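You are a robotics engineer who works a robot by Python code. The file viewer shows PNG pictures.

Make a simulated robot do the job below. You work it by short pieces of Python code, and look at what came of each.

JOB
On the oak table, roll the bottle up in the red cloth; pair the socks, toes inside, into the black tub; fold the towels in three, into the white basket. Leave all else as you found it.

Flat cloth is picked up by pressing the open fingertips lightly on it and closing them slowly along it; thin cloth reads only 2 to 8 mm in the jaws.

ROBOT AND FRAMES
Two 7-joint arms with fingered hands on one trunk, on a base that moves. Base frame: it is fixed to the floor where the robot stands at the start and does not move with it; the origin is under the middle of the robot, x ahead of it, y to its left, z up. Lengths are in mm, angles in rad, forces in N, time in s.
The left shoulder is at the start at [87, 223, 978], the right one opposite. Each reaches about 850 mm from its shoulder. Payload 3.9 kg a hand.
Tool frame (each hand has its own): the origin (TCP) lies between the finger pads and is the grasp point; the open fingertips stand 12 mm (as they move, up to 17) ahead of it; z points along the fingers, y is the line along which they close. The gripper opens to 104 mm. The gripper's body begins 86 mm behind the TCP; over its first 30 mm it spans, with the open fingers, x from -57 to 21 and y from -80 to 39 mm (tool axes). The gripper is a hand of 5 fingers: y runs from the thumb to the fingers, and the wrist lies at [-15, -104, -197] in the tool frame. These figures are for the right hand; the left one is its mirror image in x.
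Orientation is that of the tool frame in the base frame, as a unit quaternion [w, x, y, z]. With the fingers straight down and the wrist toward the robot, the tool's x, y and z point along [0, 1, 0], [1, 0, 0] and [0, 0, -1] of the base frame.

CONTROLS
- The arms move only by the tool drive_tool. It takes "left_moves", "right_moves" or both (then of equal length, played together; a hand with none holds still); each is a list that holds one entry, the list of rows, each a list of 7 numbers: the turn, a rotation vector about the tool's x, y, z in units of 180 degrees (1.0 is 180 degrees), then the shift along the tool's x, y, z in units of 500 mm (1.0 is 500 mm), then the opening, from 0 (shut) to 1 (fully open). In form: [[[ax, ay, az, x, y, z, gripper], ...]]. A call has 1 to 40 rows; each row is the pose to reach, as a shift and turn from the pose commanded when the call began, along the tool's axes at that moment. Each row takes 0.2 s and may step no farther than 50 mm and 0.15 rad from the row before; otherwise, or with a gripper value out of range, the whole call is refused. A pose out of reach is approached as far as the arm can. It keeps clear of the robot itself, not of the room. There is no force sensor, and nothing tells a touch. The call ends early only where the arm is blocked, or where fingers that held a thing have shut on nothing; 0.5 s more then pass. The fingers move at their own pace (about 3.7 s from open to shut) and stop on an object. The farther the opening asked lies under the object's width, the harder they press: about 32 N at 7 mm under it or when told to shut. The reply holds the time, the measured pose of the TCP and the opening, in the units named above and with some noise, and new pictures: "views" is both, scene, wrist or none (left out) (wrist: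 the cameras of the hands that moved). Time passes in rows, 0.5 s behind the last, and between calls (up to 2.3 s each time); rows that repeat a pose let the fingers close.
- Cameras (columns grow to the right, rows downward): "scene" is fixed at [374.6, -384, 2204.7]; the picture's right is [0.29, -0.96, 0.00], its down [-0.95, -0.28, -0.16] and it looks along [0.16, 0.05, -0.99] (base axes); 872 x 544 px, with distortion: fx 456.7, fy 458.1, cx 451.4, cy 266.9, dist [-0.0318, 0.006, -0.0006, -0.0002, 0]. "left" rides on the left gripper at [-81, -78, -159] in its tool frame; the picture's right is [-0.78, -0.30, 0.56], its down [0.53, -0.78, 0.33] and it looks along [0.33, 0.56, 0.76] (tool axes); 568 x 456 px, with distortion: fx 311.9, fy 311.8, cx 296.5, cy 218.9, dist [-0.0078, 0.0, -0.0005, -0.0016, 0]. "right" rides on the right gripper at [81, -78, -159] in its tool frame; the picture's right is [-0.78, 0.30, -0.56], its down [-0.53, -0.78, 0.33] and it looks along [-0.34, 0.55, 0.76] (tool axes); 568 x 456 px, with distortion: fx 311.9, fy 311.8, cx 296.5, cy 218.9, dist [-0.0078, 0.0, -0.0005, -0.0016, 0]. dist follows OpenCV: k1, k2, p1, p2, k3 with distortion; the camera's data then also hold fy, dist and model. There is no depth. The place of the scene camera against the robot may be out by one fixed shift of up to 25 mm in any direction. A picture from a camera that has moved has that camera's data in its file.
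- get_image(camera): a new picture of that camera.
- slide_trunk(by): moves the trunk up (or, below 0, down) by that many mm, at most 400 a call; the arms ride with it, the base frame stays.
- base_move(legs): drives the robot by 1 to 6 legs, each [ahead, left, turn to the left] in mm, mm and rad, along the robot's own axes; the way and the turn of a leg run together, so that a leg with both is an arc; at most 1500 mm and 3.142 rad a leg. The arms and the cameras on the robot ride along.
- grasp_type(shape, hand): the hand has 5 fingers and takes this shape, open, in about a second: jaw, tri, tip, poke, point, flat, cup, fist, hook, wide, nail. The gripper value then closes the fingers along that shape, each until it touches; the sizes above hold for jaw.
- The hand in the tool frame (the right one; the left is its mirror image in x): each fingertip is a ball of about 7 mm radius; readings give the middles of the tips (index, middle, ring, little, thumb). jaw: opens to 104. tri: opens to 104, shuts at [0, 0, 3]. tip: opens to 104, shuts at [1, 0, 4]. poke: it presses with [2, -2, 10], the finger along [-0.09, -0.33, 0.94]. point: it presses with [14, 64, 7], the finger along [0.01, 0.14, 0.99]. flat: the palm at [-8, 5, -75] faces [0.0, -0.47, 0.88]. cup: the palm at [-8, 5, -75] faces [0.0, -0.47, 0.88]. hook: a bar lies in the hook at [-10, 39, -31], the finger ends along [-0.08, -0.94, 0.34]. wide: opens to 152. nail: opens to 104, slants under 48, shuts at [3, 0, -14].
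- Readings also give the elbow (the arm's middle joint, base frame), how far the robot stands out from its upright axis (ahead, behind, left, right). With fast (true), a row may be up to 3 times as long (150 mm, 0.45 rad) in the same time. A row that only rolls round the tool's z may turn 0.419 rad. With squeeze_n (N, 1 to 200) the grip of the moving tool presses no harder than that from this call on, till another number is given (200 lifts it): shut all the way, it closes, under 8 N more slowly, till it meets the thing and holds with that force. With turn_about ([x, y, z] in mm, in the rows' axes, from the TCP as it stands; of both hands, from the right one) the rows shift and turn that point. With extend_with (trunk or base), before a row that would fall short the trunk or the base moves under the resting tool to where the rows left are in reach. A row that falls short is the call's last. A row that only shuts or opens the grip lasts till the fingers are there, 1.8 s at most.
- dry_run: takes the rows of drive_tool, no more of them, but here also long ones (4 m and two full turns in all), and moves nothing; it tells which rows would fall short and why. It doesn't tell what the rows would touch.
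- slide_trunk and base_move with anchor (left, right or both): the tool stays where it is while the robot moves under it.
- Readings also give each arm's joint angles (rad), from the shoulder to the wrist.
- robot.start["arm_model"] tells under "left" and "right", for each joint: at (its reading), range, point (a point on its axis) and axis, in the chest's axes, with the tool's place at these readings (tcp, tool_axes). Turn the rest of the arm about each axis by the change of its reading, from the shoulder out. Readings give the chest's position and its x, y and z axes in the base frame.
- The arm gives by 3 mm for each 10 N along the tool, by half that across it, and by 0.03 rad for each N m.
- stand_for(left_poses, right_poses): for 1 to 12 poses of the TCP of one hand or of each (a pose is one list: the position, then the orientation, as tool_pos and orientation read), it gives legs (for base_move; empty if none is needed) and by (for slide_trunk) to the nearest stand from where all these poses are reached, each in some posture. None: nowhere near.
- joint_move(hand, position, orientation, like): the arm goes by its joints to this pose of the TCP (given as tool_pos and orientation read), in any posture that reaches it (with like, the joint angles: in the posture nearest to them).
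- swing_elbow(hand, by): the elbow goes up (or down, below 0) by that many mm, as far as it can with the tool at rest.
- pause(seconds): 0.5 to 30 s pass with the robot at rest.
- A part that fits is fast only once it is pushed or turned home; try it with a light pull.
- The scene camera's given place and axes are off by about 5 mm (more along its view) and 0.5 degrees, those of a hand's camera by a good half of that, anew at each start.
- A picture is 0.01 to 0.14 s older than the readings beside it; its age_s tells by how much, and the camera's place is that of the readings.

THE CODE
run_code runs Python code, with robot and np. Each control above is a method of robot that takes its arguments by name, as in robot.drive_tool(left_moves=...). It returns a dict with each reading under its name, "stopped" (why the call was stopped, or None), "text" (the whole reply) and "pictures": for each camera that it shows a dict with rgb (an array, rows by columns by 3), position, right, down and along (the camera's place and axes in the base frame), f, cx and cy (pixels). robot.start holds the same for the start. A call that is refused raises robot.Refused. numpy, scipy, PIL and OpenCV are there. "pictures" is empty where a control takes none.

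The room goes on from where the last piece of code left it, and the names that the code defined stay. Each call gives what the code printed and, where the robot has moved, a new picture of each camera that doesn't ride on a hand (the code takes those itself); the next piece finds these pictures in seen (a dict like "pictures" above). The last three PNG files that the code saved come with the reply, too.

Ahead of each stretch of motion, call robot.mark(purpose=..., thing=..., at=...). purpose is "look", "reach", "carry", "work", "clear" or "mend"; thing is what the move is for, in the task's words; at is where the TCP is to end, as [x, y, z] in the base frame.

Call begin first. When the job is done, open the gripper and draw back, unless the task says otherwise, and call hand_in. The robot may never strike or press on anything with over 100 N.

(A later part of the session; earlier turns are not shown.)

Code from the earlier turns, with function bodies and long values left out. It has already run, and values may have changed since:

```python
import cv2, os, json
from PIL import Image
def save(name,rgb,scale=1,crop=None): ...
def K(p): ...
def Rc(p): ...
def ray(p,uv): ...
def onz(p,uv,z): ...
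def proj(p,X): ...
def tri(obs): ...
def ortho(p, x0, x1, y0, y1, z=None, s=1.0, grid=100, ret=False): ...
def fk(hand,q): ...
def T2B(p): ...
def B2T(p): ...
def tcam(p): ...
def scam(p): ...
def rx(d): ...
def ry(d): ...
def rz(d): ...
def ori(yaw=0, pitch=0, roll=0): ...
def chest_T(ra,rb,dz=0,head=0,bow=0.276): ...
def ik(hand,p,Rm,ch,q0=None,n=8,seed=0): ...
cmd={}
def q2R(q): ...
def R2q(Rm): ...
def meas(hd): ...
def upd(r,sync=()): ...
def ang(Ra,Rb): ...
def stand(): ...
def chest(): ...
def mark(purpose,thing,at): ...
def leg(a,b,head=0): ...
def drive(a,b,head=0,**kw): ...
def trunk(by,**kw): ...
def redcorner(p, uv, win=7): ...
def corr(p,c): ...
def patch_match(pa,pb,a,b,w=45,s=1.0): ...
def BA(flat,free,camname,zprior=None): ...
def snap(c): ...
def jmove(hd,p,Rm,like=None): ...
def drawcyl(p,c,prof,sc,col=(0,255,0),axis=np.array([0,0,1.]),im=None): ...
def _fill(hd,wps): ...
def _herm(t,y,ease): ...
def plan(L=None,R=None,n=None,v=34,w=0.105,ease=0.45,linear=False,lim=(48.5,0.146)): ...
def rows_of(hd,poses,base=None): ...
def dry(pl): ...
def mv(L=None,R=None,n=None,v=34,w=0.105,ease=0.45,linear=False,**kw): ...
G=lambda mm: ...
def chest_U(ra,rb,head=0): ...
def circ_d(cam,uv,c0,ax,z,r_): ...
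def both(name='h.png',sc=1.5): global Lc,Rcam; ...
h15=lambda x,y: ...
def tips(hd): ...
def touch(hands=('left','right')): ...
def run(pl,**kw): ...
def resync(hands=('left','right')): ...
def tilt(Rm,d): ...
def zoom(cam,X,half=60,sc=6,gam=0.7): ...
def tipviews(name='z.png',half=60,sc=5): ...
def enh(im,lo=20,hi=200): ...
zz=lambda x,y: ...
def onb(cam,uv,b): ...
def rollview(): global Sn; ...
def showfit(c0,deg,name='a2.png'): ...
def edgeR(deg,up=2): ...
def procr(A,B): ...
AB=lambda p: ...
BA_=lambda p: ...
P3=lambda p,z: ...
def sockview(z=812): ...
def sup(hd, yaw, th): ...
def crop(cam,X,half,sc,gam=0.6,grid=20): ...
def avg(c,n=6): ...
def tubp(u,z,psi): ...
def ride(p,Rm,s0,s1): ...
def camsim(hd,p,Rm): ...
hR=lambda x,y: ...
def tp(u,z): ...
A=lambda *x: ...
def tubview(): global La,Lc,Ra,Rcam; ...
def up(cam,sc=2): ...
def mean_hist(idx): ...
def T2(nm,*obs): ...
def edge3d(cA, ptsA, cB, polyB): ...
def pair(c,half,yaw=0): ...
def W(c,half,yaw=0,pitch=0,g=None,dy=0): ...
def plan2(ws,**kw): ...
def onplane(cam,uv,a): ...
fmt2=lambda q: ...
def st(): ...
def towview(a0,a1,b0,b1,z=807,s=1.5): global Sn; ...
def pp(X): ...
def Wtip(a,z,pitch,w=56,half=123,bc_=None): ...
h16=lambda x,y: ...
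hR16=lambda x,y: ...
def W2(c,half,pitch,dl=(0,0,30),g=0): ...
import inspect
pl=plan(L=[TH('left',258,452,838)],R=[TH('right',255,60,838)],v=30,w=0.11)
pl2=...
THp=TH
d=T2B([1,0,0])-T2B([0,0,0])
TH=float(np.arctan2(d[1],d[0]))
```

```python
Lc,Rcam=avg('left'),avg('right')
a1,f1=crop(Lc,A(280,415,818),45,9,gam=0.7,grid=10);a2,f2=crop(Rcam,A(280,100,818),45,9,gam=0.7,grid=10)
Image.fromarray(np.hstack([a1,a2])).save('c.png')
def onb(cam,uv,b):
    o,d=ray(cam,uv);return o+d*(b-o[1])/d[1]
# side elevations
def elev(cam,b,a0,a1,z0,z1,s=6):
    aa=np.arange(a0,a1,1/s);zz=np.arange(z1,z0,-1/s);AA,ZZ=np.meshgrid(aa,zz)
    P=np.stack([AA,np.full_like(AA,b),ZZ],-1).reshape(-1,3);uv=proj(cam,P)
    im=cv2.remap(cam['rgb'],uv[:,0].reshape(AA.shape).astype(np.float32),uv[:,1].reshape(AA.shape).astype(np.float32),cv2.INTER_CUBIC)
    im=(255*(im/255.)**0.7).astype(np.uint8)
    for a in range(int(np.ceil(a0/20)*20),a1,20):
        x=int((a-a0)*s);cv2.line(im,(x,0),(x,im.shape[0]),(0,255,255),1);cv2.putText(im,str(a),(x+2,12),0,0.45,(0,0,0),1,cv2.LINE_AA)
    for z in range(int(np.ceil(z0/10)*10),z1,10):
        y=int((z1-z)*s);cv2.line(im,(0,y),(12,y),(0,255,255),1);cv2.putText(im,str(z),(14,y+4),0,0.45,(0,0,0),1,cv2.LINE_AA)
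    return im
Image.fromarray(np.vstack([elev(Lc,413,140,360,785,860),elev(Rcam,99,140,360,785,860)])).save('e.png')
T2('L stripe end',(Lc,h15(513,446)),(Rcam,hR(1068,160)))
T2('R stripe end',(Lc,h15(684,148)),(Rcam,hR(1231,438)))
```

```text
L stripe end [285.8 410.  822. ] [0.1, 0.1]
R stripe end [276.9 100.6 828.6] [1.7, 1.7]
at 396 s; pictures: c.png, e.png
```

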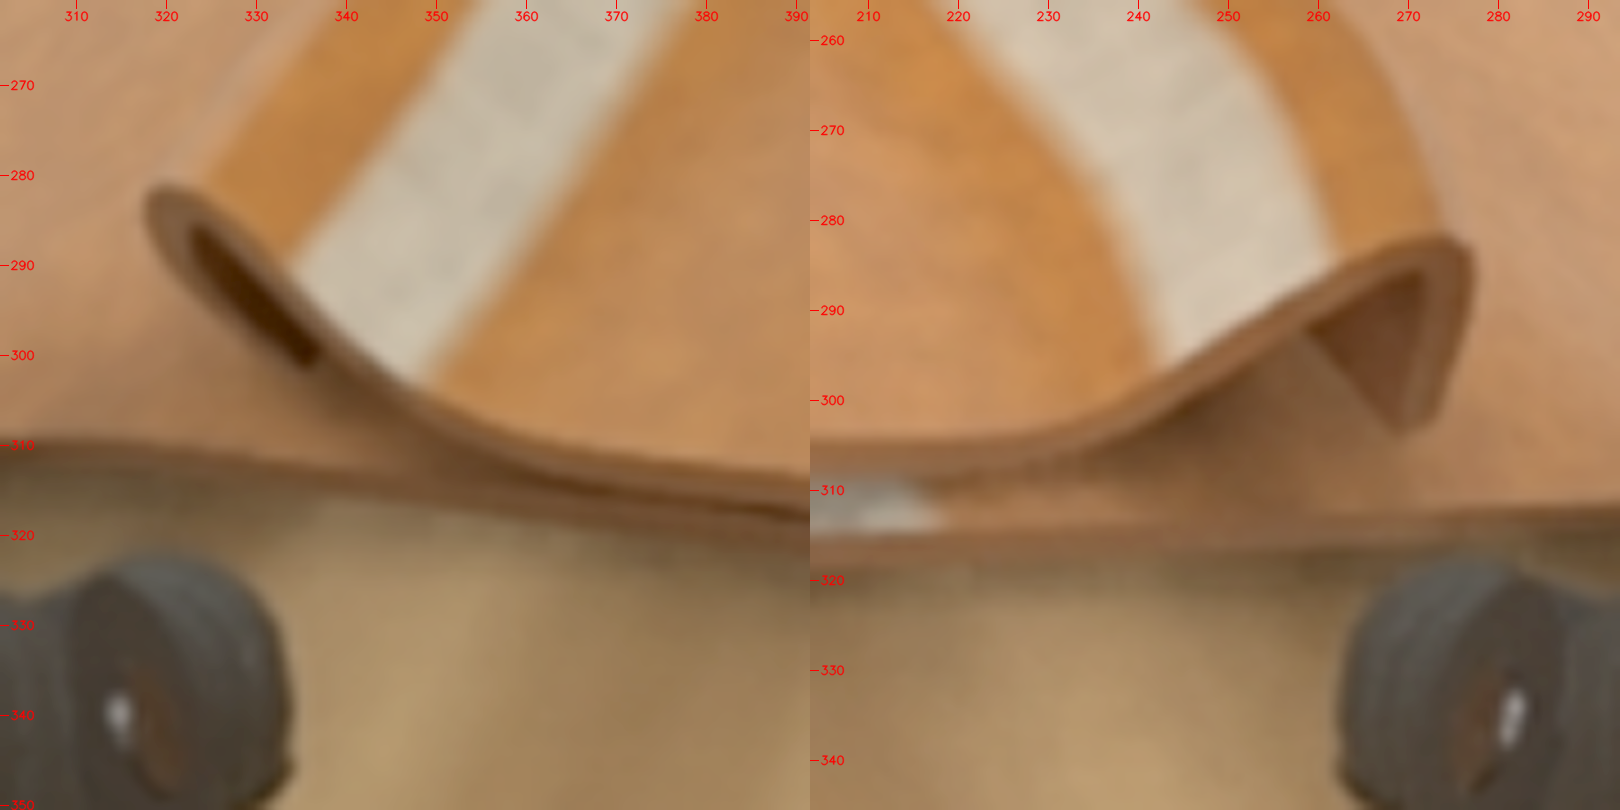

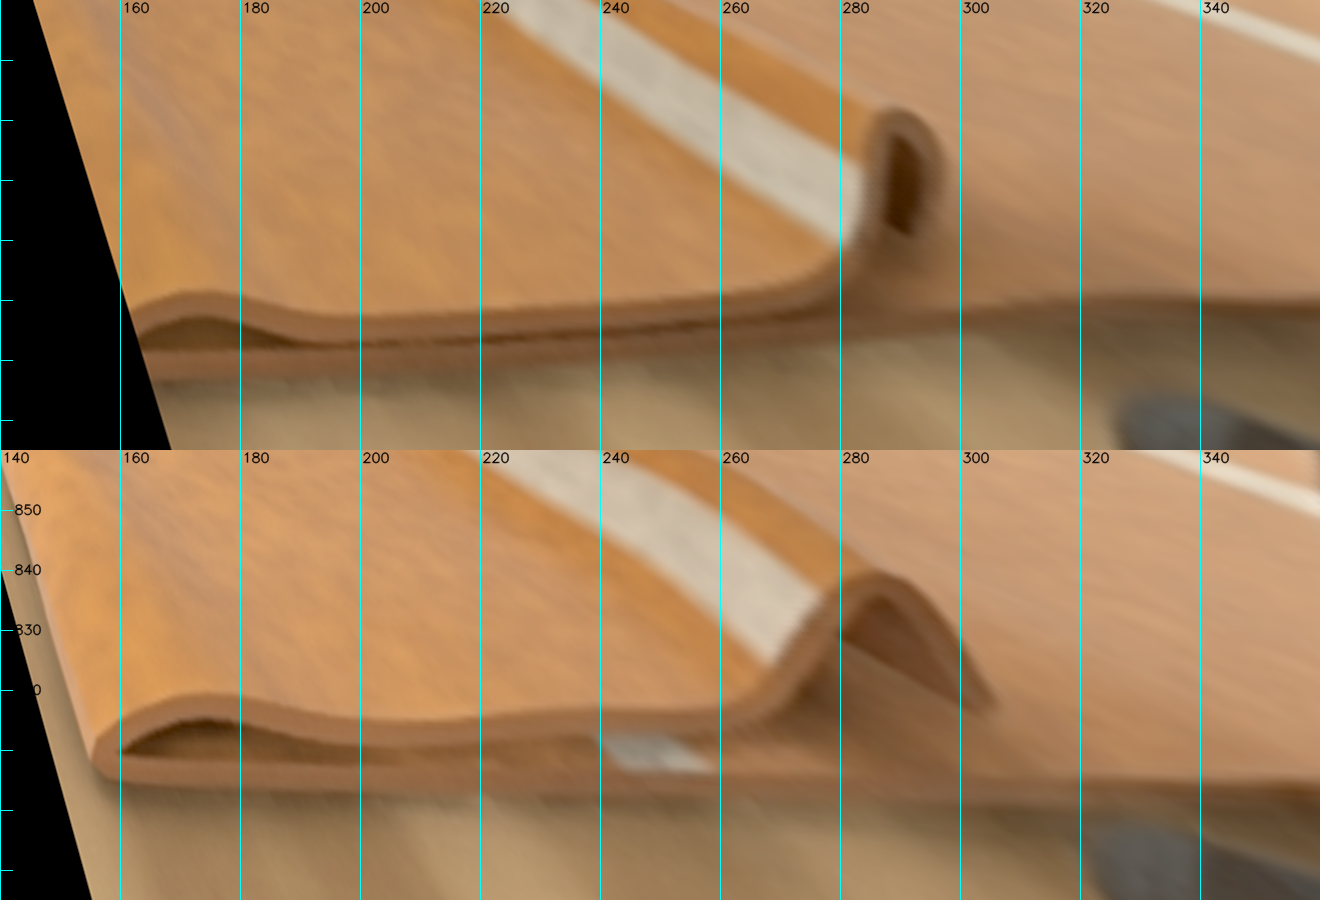

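```python
t0={h:tips(h) for h in ('left','right')}
Lw=[THp('left',300,428,852),THp('left',320,398,837),THp('left',305,396,835),THp('left',287,396,837),THp('left',283,402,862)]
Rw=[THp('right',268,80,817),THp('right',284,116,816),THp('right',308,119,818),THp('right',332,120,822),THp('right',346,114,850)]
pl=plan(L=Lw,R=Rw,n=[3,3,2,2,2])
r=dry(pl)
if 'every row' in r['text']:
    mark('work','orange towel hem',Rw[-1][0]);run(pl);st();both()
```

```text
12 rows; dry: every row is in reach
left fingertips at the last pose, as now bent (base frame): [[863.0, 193.0, 906.0], [879.0, 200.0, 907.0], [894.0, 208.0, 909.0], [905.0, 220.0, 921.0], [844.0, 250.0, 861.0]]
right fingertips at the last pose, as now bent (base frame): [[892.0, 1.0, 895.0], [904.0, -12.0, 895.0], [914.0, -24.0, 899.0], [920.0, -40.0, 909.0], [853.0, -45.0, 850.0]]
left p [299.4 379.9 886.8] dp [ 0.1  1.2 -0.6] dR 0.002 w 59.8 q [ 0.82  1.1  -1.32  1.93 -0.14  0.09  1.19] elb [  -5.  763. 1076.]
right p [362.6 138.8 875.7] dp [0.3 1.5 0.3] dR 0.005 w 59.7 q [ 0.93  0.93 -1.35  1.66 -0.39  0.21  1.47] elb [  32.  -217.4 1060. ]
t 399.5 stand [-151.   256.6   -0. ]
at 399 s; pictures: scene, h.png
```

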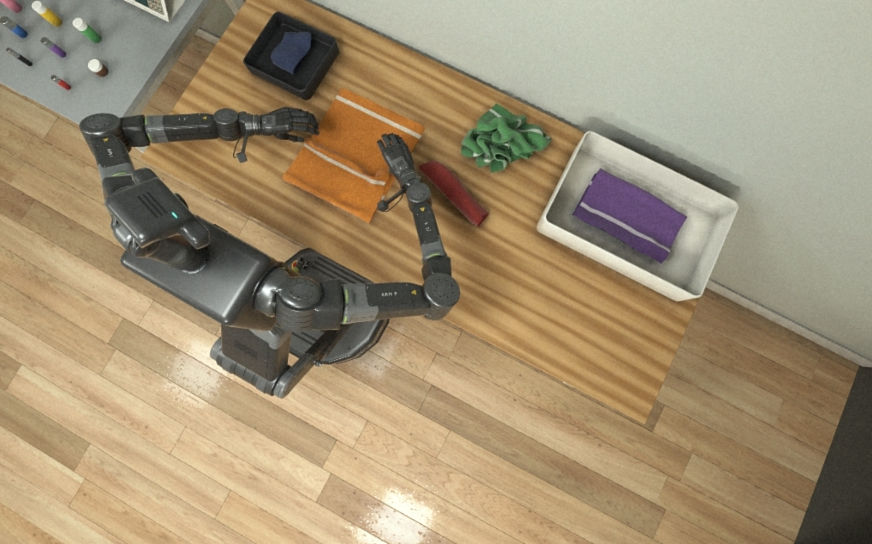

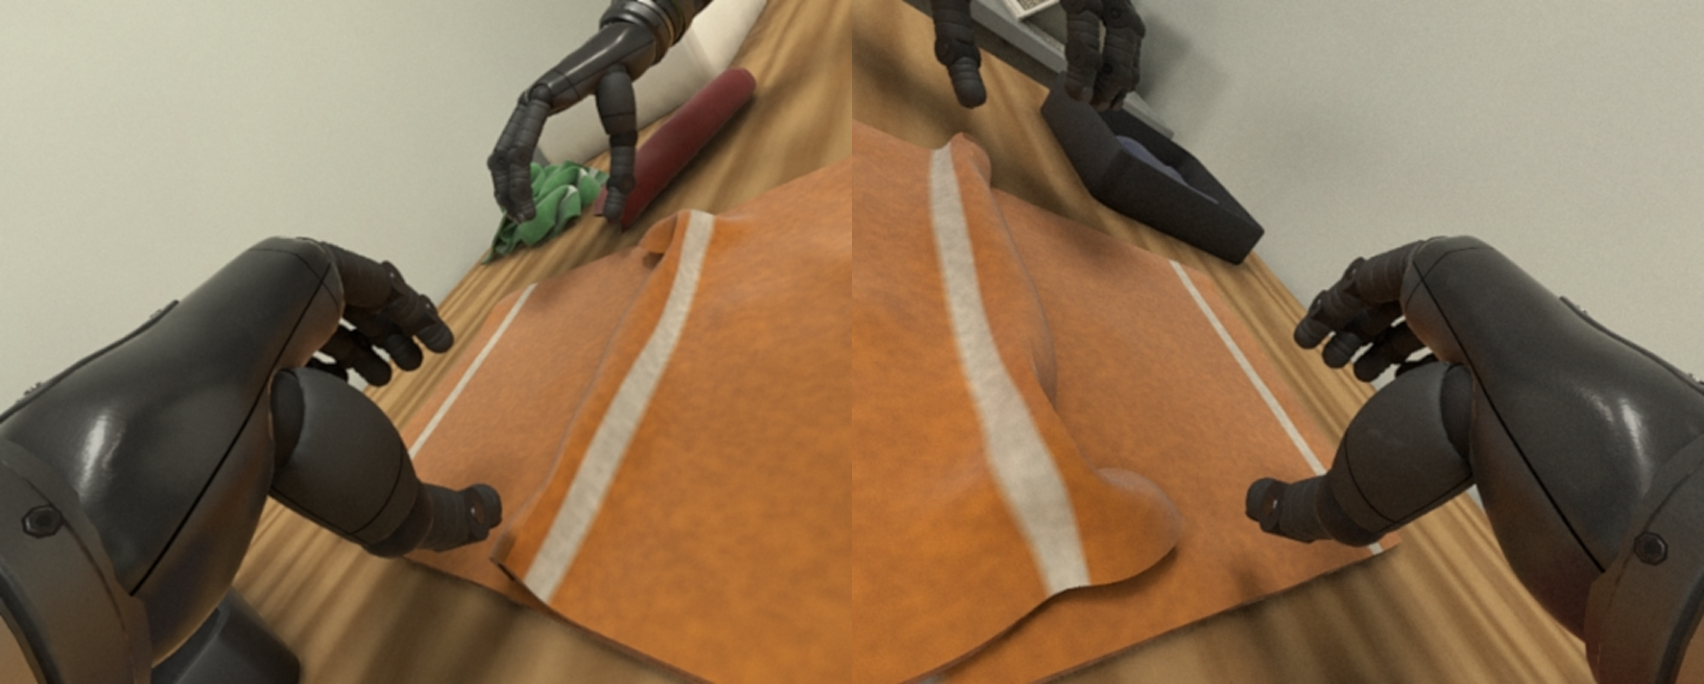

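```python
Lc,Rcam=avg('left'),avg('right');Sn=avg('scene')
a1,f1=crop(Lc,A(290,405,822),50,8,gam=0.7,grid=10);a2,f2=crop(Rcam,A(290,405,822),50,8,gam=0.7,grid=10)
a3,f3=crop(Lc,A(295,125,818),50,8,gam=0.7,grid=10);a4,f4=crop(Rcam,A(300,130,818),66,6.06,gam=0.7,grid=10)
a4=cv2.resize(a4,(800,800))
Image.fromarray(np.vstack([np.hstack([a1,a2]),np.hstack([a3,a4])])).save('c.png')
Image.fromarray(np.hstack([ortho(x,120,400,60,460,z=812,s=1.4,grid=50) for x in (Lc,Rcam,Sn)])).save('o.png')
T2('L stripe end',(Lc,h15(536,592)),(Rcam,hR(941,148)))
T2('L apex',(Lc,h15(499,540)),(Rcam,hR(960,133)))
T2('R stripe end',(Lc,h15(702,212)),(Rcam,hR(1069,591)))
```

```text
L stripe end [285.  410.8 819.6] [0.2, 0.2]
L apex [290.4 404.1 838.8] [3.3, 3.3]
R stripe end [288.  113.9 820. ] [1.1, 1.1]
at 399 s; pictures: c.png, o.png
```

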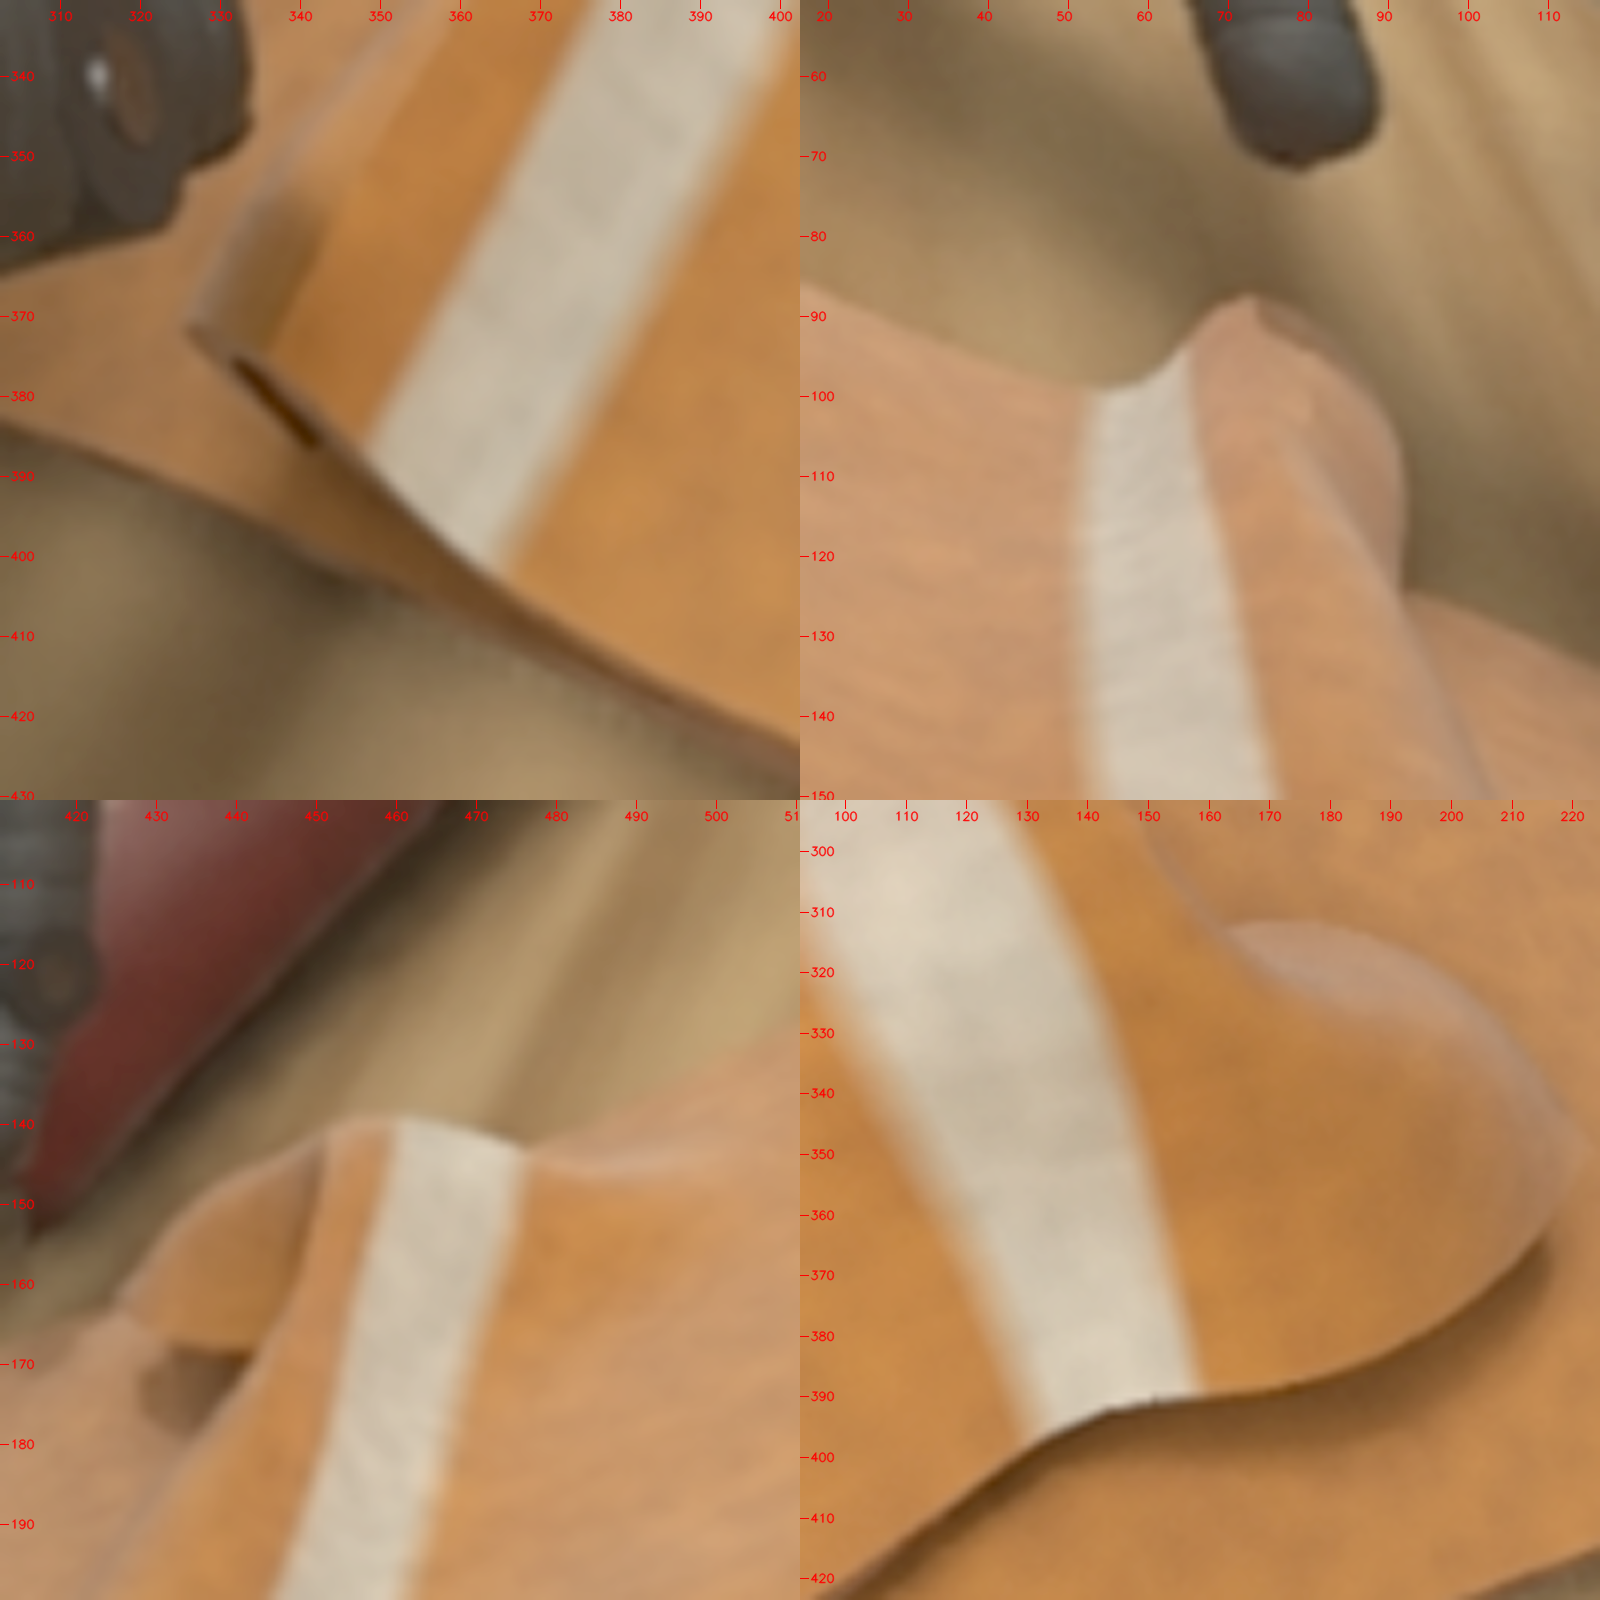

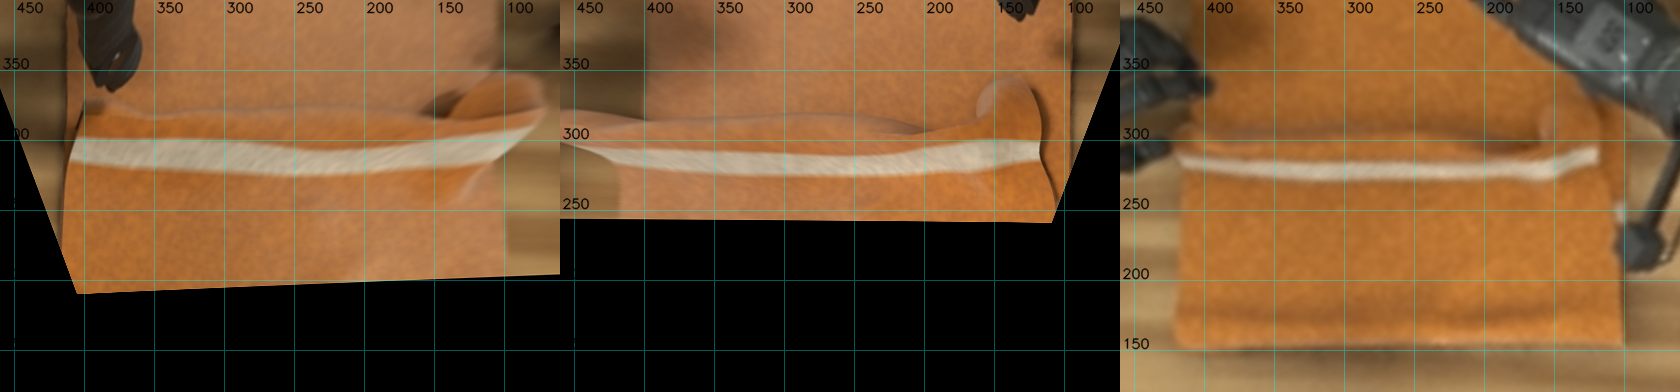

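```python
bc=257.5
ws=[W((215,bc,880),135,0,8,G(54),dy=15),W((176,bc,835),125,0,6,G(52)),W((175,bc,813),125,0,6,G(52))]
pl=plan2(ws,v=[32,25,11],w=0.125)
r=dry(pl)
for a,z,p in [(175,813,6),(185,870,-5),(185,870,2),(240,945,-5),(240,945,5),(330,995,5),(400,990,5)]:
    l,r_=W((a,bc,z),125,0,p,0)
    rr=robot.dry_run(left_moves=[rows_of('left',[l])],right_moves=[rows_of('right',[r_])]);print((a,z,p),rr['text'].split('\n')[0][:250])
```

```text
13 rows; dry: every row is in reach
left fingertips at the last pose, as now bent (base frame): [[769.0, 238.0, 813.0], [773.0, 255.0, 813.0], [776.0, 271.0, 816.0], [780.0, 286.0, 829.0], [698.0, 258.0, 806.0]]
right fingertips at the last pose, as now bent (base frame): [[726.0, 4.0, 813.0], [723.0, -14.0, 813.0], [720.0, -30.0, 817.0], [717.0, -44.0, 829.0], [651.0, 12.0, 806.0]]
(175, 813, 6) every row is in reach
(185, 870, -5) every row is in reach
(185, 870, 2) every row is in reach
(240, 945, -5) every row is in reach
(240, 945, 5) every row is in reach
(330, 995, 5) every row is in reach
(400, 990, 5) every row is in reach
at 399 s; pictures: scene
```

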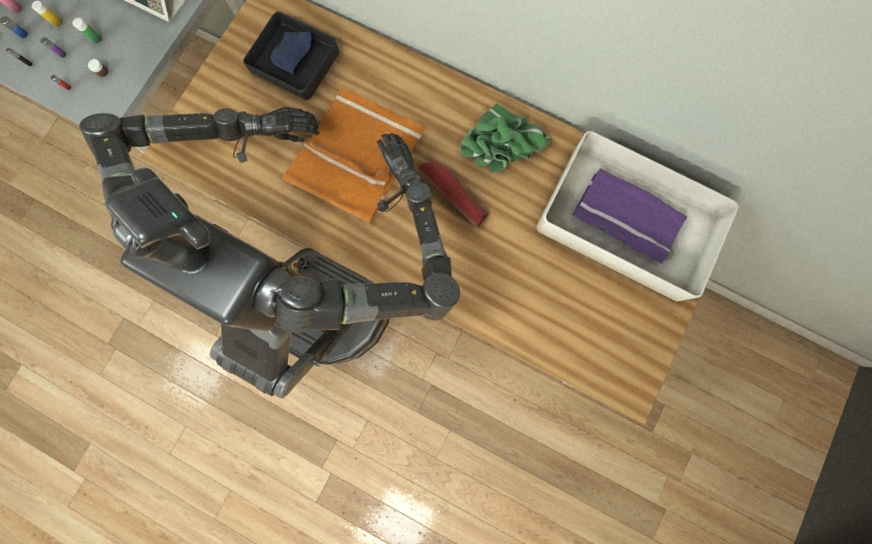

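```python
mark('mend','orange towel',ws[-1][1][0])
run(pl);t0={h:tips(h) for h in ('left','right')};st();both()
for h in ('left','right'): print(h,[np.round(B2T(x),1) for x in tips(h)])
```

```text
left p [174.1 383.1 815.8] dp [-0.9  0.6  2.8] dR 0.005 w 51.3 q [ 0.98  0.79 -1.76  2.38  0.06 -1.58  1.71] elb [  68.6  697.6 1042. ]
right p [174.3 134.2 815.5] dp [-0.7  1.7  2.5] dR 0.004 w 52.4 q [ 1.3   0.68 -2.1   2.37  0.15 -1.54  1.97] elb [ 114.7 -159.9 1101. ]
t 402.5 stand [-151.   256.6   -0. ]
left [array([-512.3,   30.5,    3.8]), array([-494.9,   34.2,    3.6]), array([-479.1,   38.4,    0.4]), array([-464.6,   43.1,  -11.8]), array([-494.5,  -32.3,    2.8])]
right [array([-500.3,   32.9,    4.7]), array([-516.9,   30.4,    3.1]), array([-534. ,   28.3,    0.5]), array([-547.8,   27.7,  -11.5]), array([-493.1,  -32.8,    2.6])]
at 403 s; pictures: scene, h.png
```

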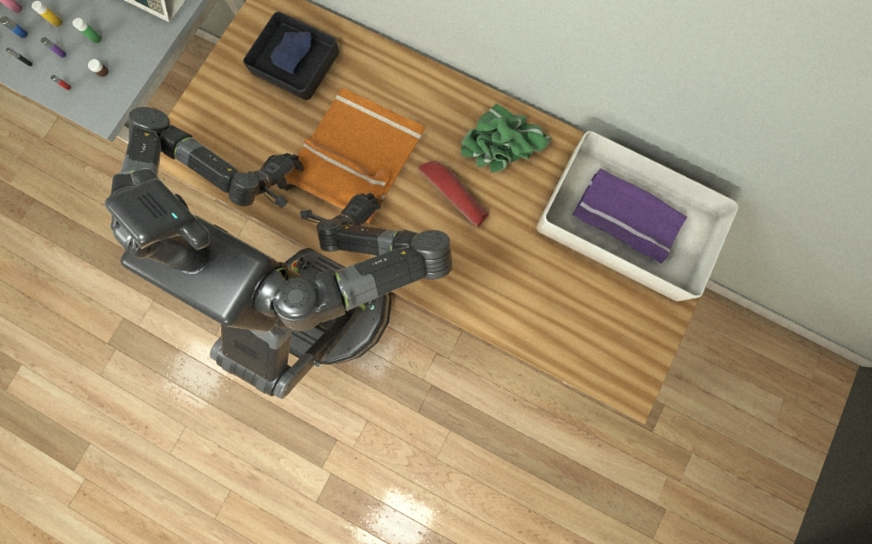

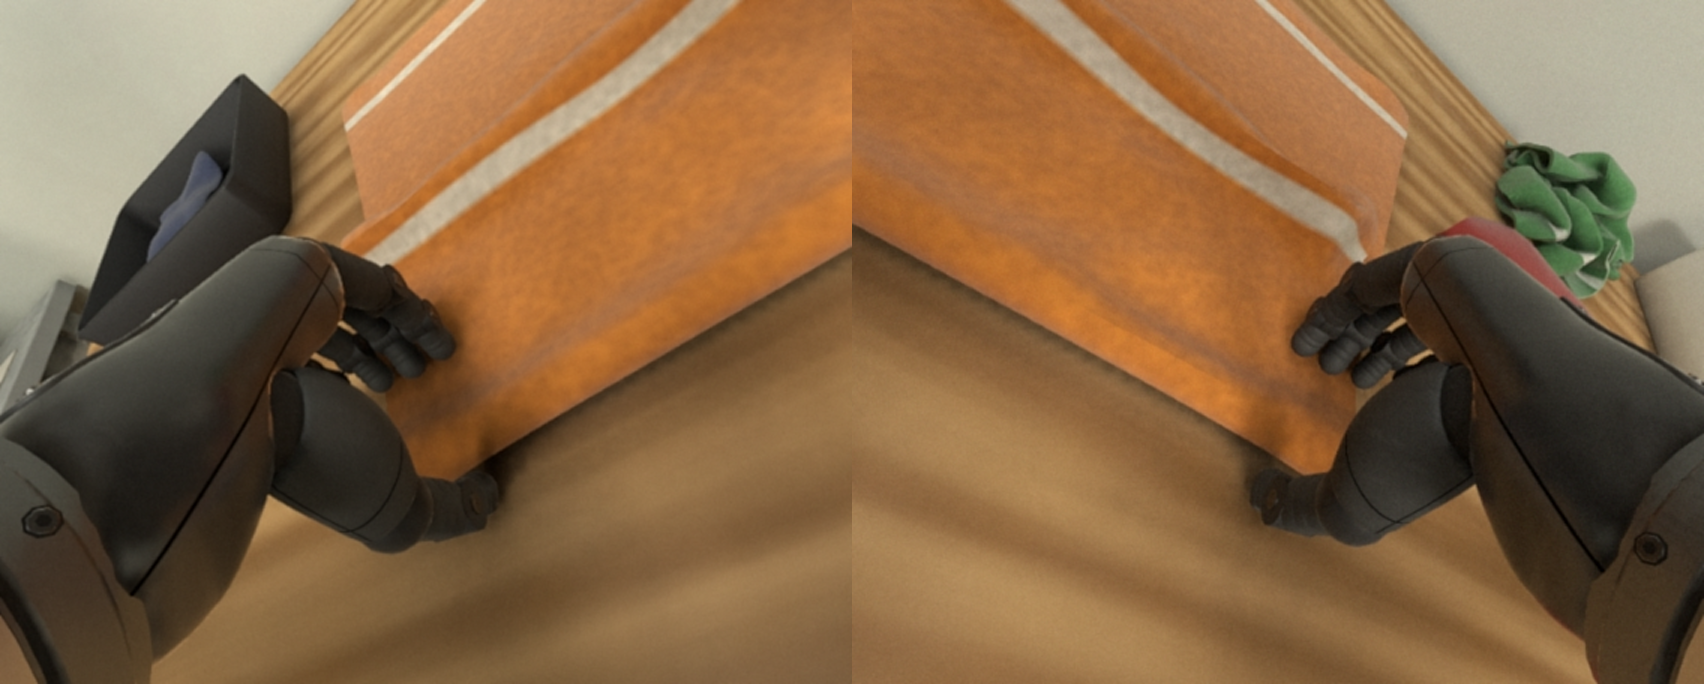

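```python
pL,pR=cmd['left'][0].copy(),cmd['right'][0].copy()
mv(L=[(pL,None,G(5)),(None,None,0),(None,None,0)],R=[(pR,None,G(5)),(None,None,0),(None,None,0)],n=[11,1,1],linear=True);st();both()
```

```text
left p [174.4 382.5 815.7] dp [-0.6 -0.   2.7] dR 0.008 w 9.2 q [ 0.97  0.79 -1.76  2.38  0.05 -1.59  1.71] elb [  68.8  696.6 1041. ]
right p [175.1 135.  815.5] dp [0.1 2.5 2.5] dR 0.008 w 11.2 q [ 1.3   0.68 -2.11  2.37  0.14 -1.54  1.97] elb [ 114.7 -159.9 1100. ]
t 407.6 stand [-151.   256.6   -0. ]
at 408 s; pictures: scene, h.png
```

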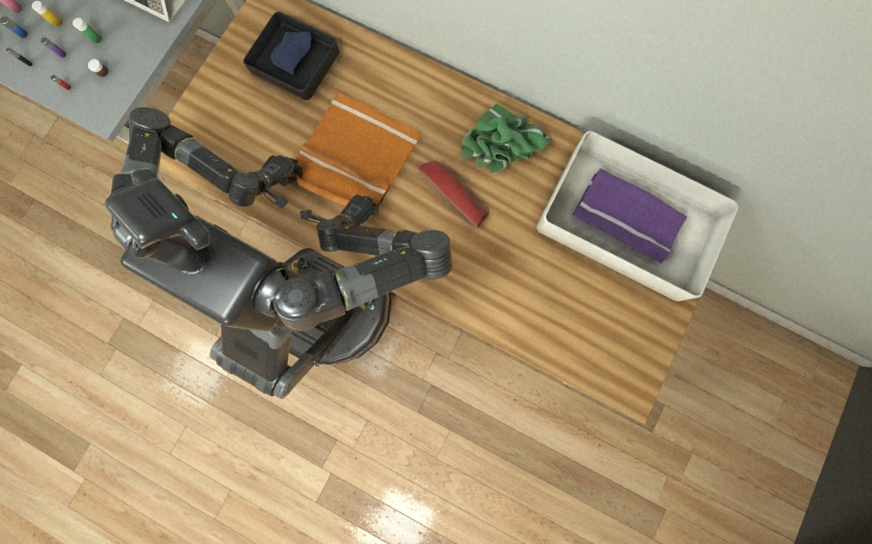

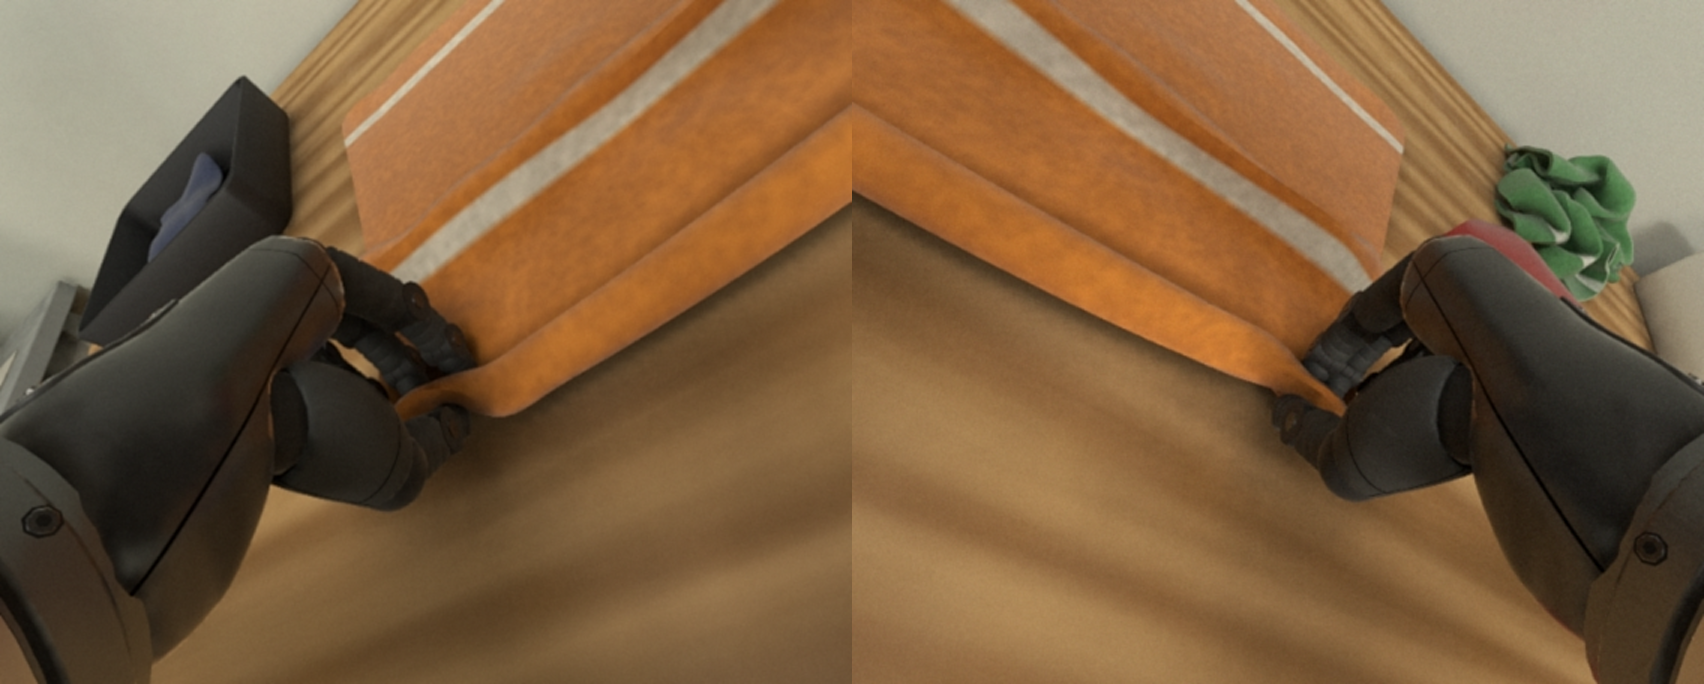

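```python
ws=[W((188,bc,865),127,0,3,0),W((240,bc,930),129,0,0,0),W((315,bc,968),130,0,-4,0),W((375,bc,974),130,0,-8,0)]
pl=plan2(ws,v=32)
r=dry(pl)
if 'every row' in r['text']:
    mark('mend','orange towel',ws[-1][1][0]);run(pl);st();towview(100,650,30,480,z=807,s=1.0)
```

```text
10 rows; dry: every row is in reach
left fingertips at the last pose, as now bent (base frame): [[943.0, 205.0, 968.0], [946.0, 226.0, 969.0], [944.0, 245.0, 973.0], [950.0, 259.0, 984.0], [928.0, 218.0, 974.0]]
right fingertips at the last pose, as now bent (base frame): [[898.0, -40.0, 969.0], [893.0, -50.0, 969.0], [887.0, -66.0, 972.0], [887.0, -80.0, 985.0], [881.0, -33.0, 975.0]]
left p [374.1 385.8 975.3] dp [-0.9 -1.7  1.3] dR 0.006 w 4.6 q [ 1.46  0.65 -1.38  1.76  1.03 -1.45  1.1 ] elb [ 142.8  660.8 1152. ]
right p [375.  131.4 975.6] dp [-0.   3.9  1.6] dR 0.012 w 6.6 q [ 1.73  0.62 -1.75  1.74  1.19 -1.23  1.19] elb [ 140.  -142.9 1220. ]
t 410.2 stand [-151.   256.6   -0. ]
at 412 s; pictures: scene, h.png, o.png
```

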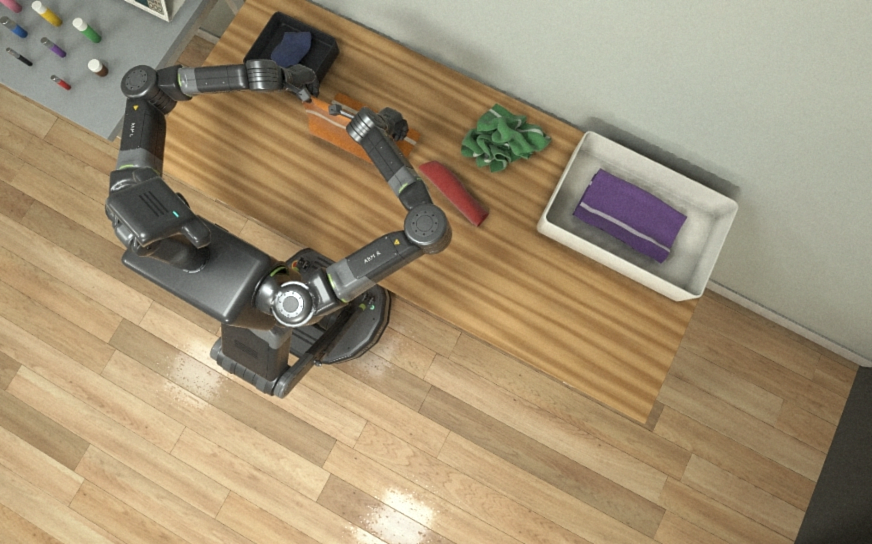

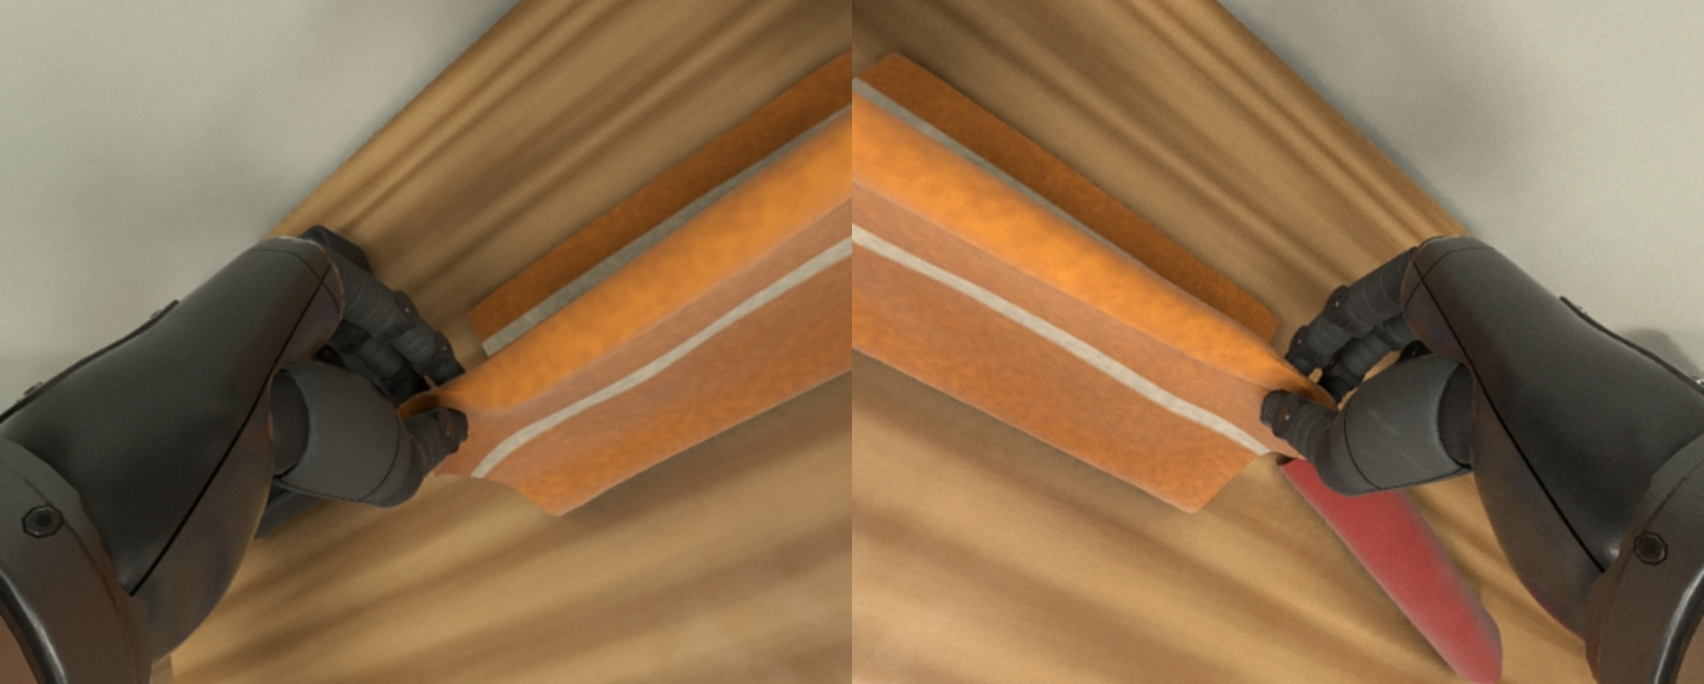

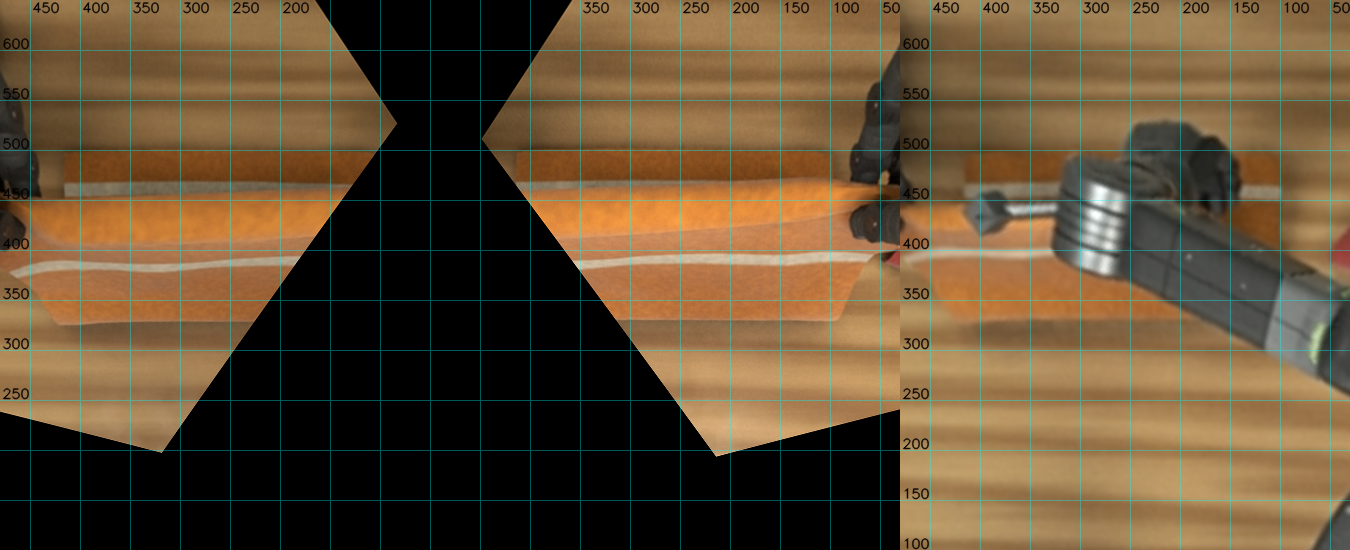

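```python
ws=[W((315,bc,968),129,0,-4,0),W((240,bc,930),128,0,0,0),W((190,bc,868),127,0,4,0),W((173,bc,824),126,0,8,0)]
pl=plan2(ws,v=[26,28,26,16])
r=dry(pl)
if 'every row' in r['text']:
    mark('mend','orange towel',ws[-1][1][0]);run(pl);st();towview(100,650,30,480,z=809,s=1.0)
```

```text
12 rows; dry: every row is in reach
left fingertips at the last pose, as now bent (base frame): [[746.0, 244.0, 822.0], [746.0, 262.0, 821.0], [742.0, 279.0, 824.0], [745.0, 294.0, 836.0], [729.0, 254.0, 822.0]]
right fingertips at the last pose, as now bent (base frame): [[702.0, 8.0, 822.0], [695.0, -8.0, 821.0], [686.0, -23.0, 824.0], [683.0, -39.0, 837.0], [684.0, 14.0, 823.0]]
left p [172.6 384.  824.7] dp [-0.4  0.5  0.7] dR 0.003 w 3.7 q [ 0.99  0.79 -1.79  2.41  0.02 -1.61  1.73] elb [  70.6  697.9 1046. ]
right p [172.4 133.1 824.5] dp [-0.6  1.6  0.5] dR 0.005 w 6.1 q [ 1.31  0.68 -2.12  2.4   0.11 -1.58  1.98] elb [ 114.7 -159.9 1103. ]
t 415.9 stand [-151.   256.6   -0. ]
at 416 s; pictures: scene, h.png, o.png
```

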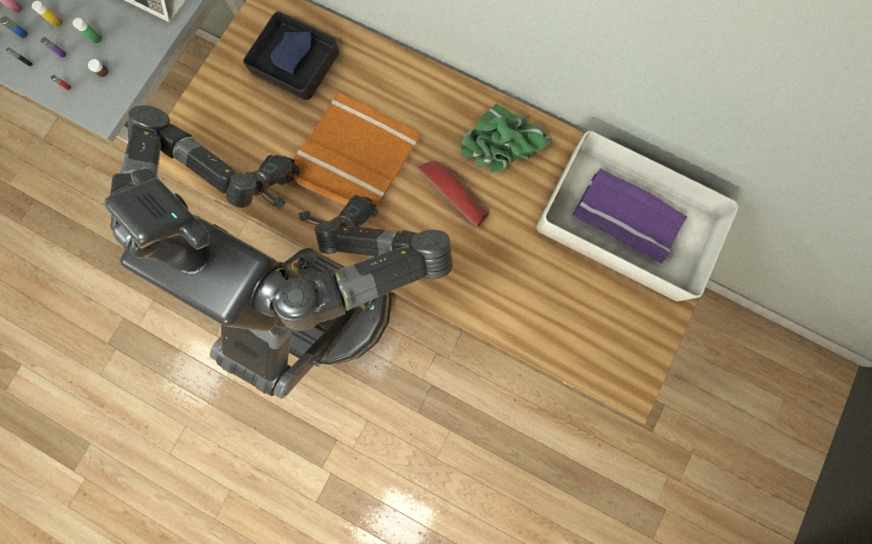

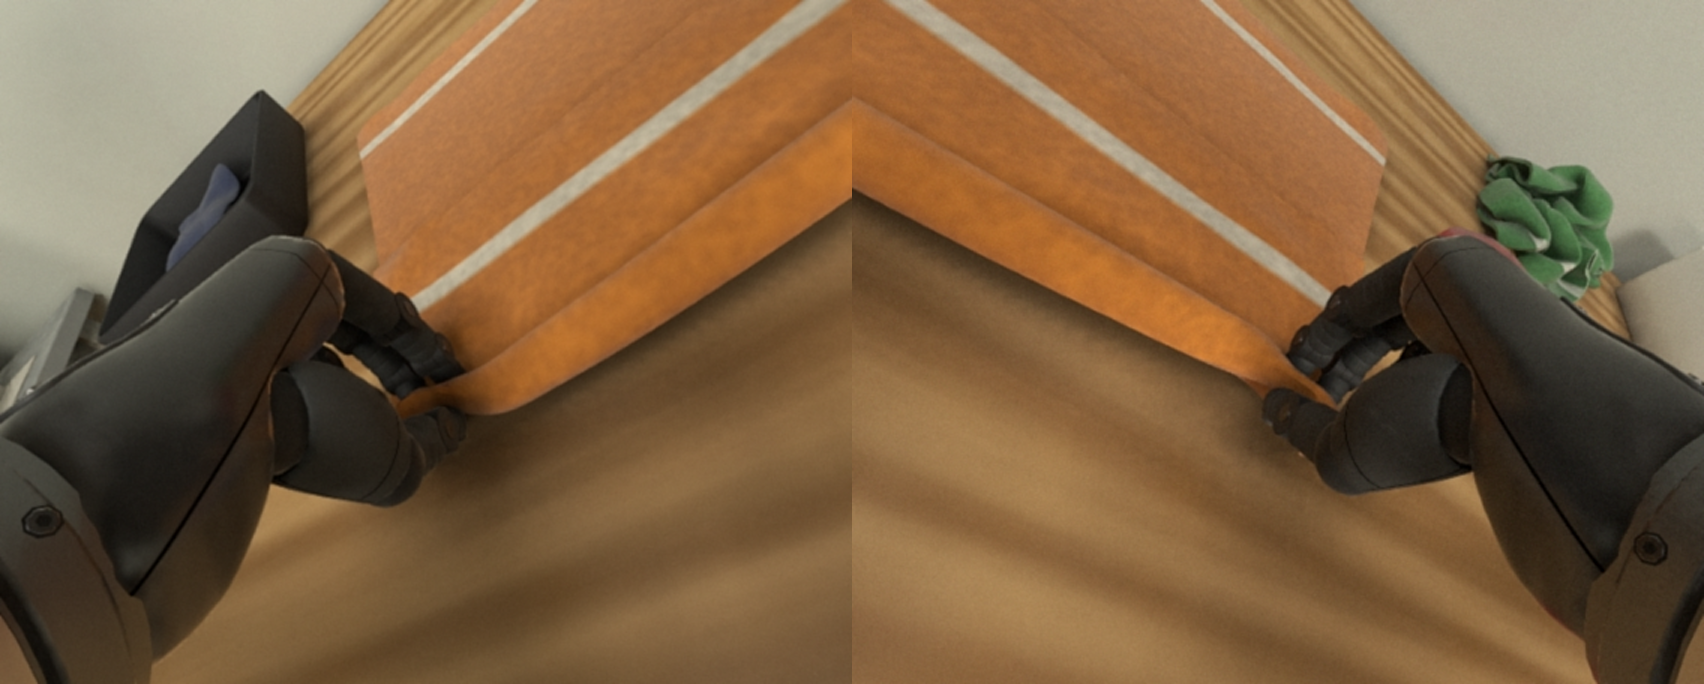

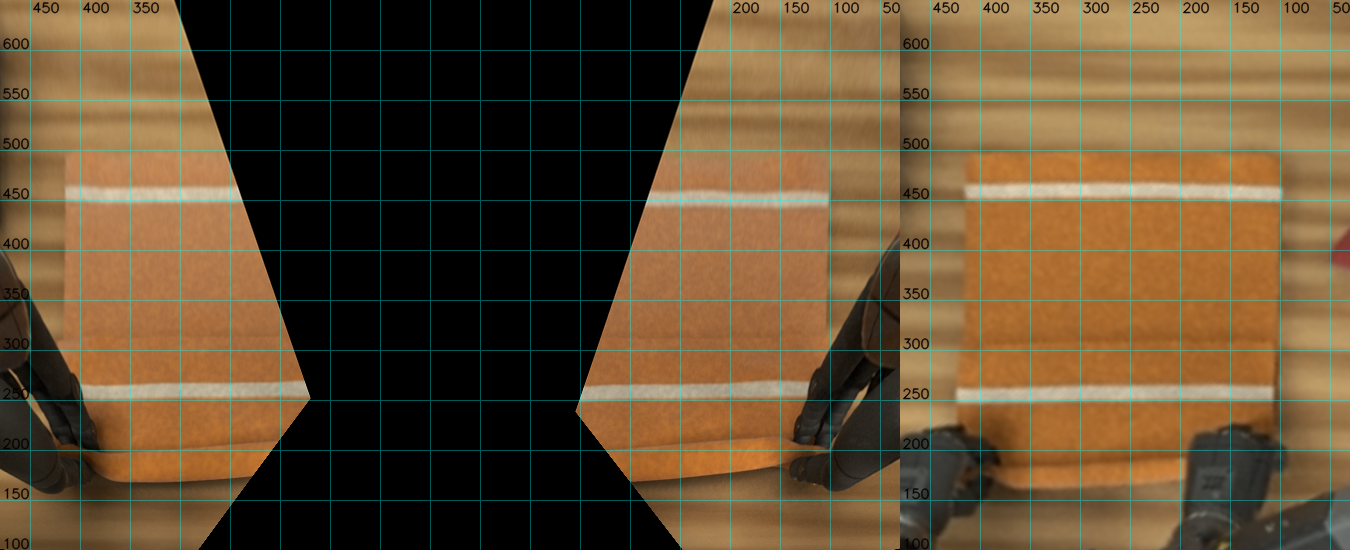

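```python
ws=[W((166,bc,826),126,0,6,G(24)),W((156,bc,830),126,0,1,G(44)),W((148,bc,850),126,0,-8,G(46)),W((190,bc,895),127,0,-10,G(44)),W((300,bc,900),128,0,-6,G(41))]
pl=plan2(ws,n=[4,4,2,3,4])
r=dry(pl)
if 'every row' in r['text']:
    mark('clear','orange towel',ws[-1][1][0]);run(pl);st();towview(100,650,30,480,z=807,s=1.2)
```

```text
17 rows; dry: every row is in reach
left fingertips at the last pose, as now bent (base frame): [[870.0, 222.0, 893.0], [871.0, 240.0, 894.0], [867.0, 257.0, 899.0], [872.0, 272.0, 911.0], [854.0, 232.0, 899.0]]
right fingertips at the last pose, as now bent (base frame): [[826.0, -17.0, 893.0], [819.0, -34.0, 895.0], [810.0, -49.0, 898.0], [810.0, -65.0, 911.0], [809.0, -13.0, 900.0]]
left p [300.  386.1 900.2] dp [0.  0.6 0.2] dR 0.004 w 42.2 q [ 1.29  0.75 -1.48  2.04  0.8  -1.43  1.33] elb [ 114.4  686.9 1114. ]
right p [300.6 130.6 900.7] dp [0.6 1.1 0.7] dR 0.004 w 40.1 q [ 1.61  0.69 -1.85  2.02  0.9  -1.24  1.5 ] elb [ 127.4 -162.6 1187. ]
t 419.8 stand [-151.   256.6   -0. ]
at 420 s; pictures: scene, h.png, o.png
```

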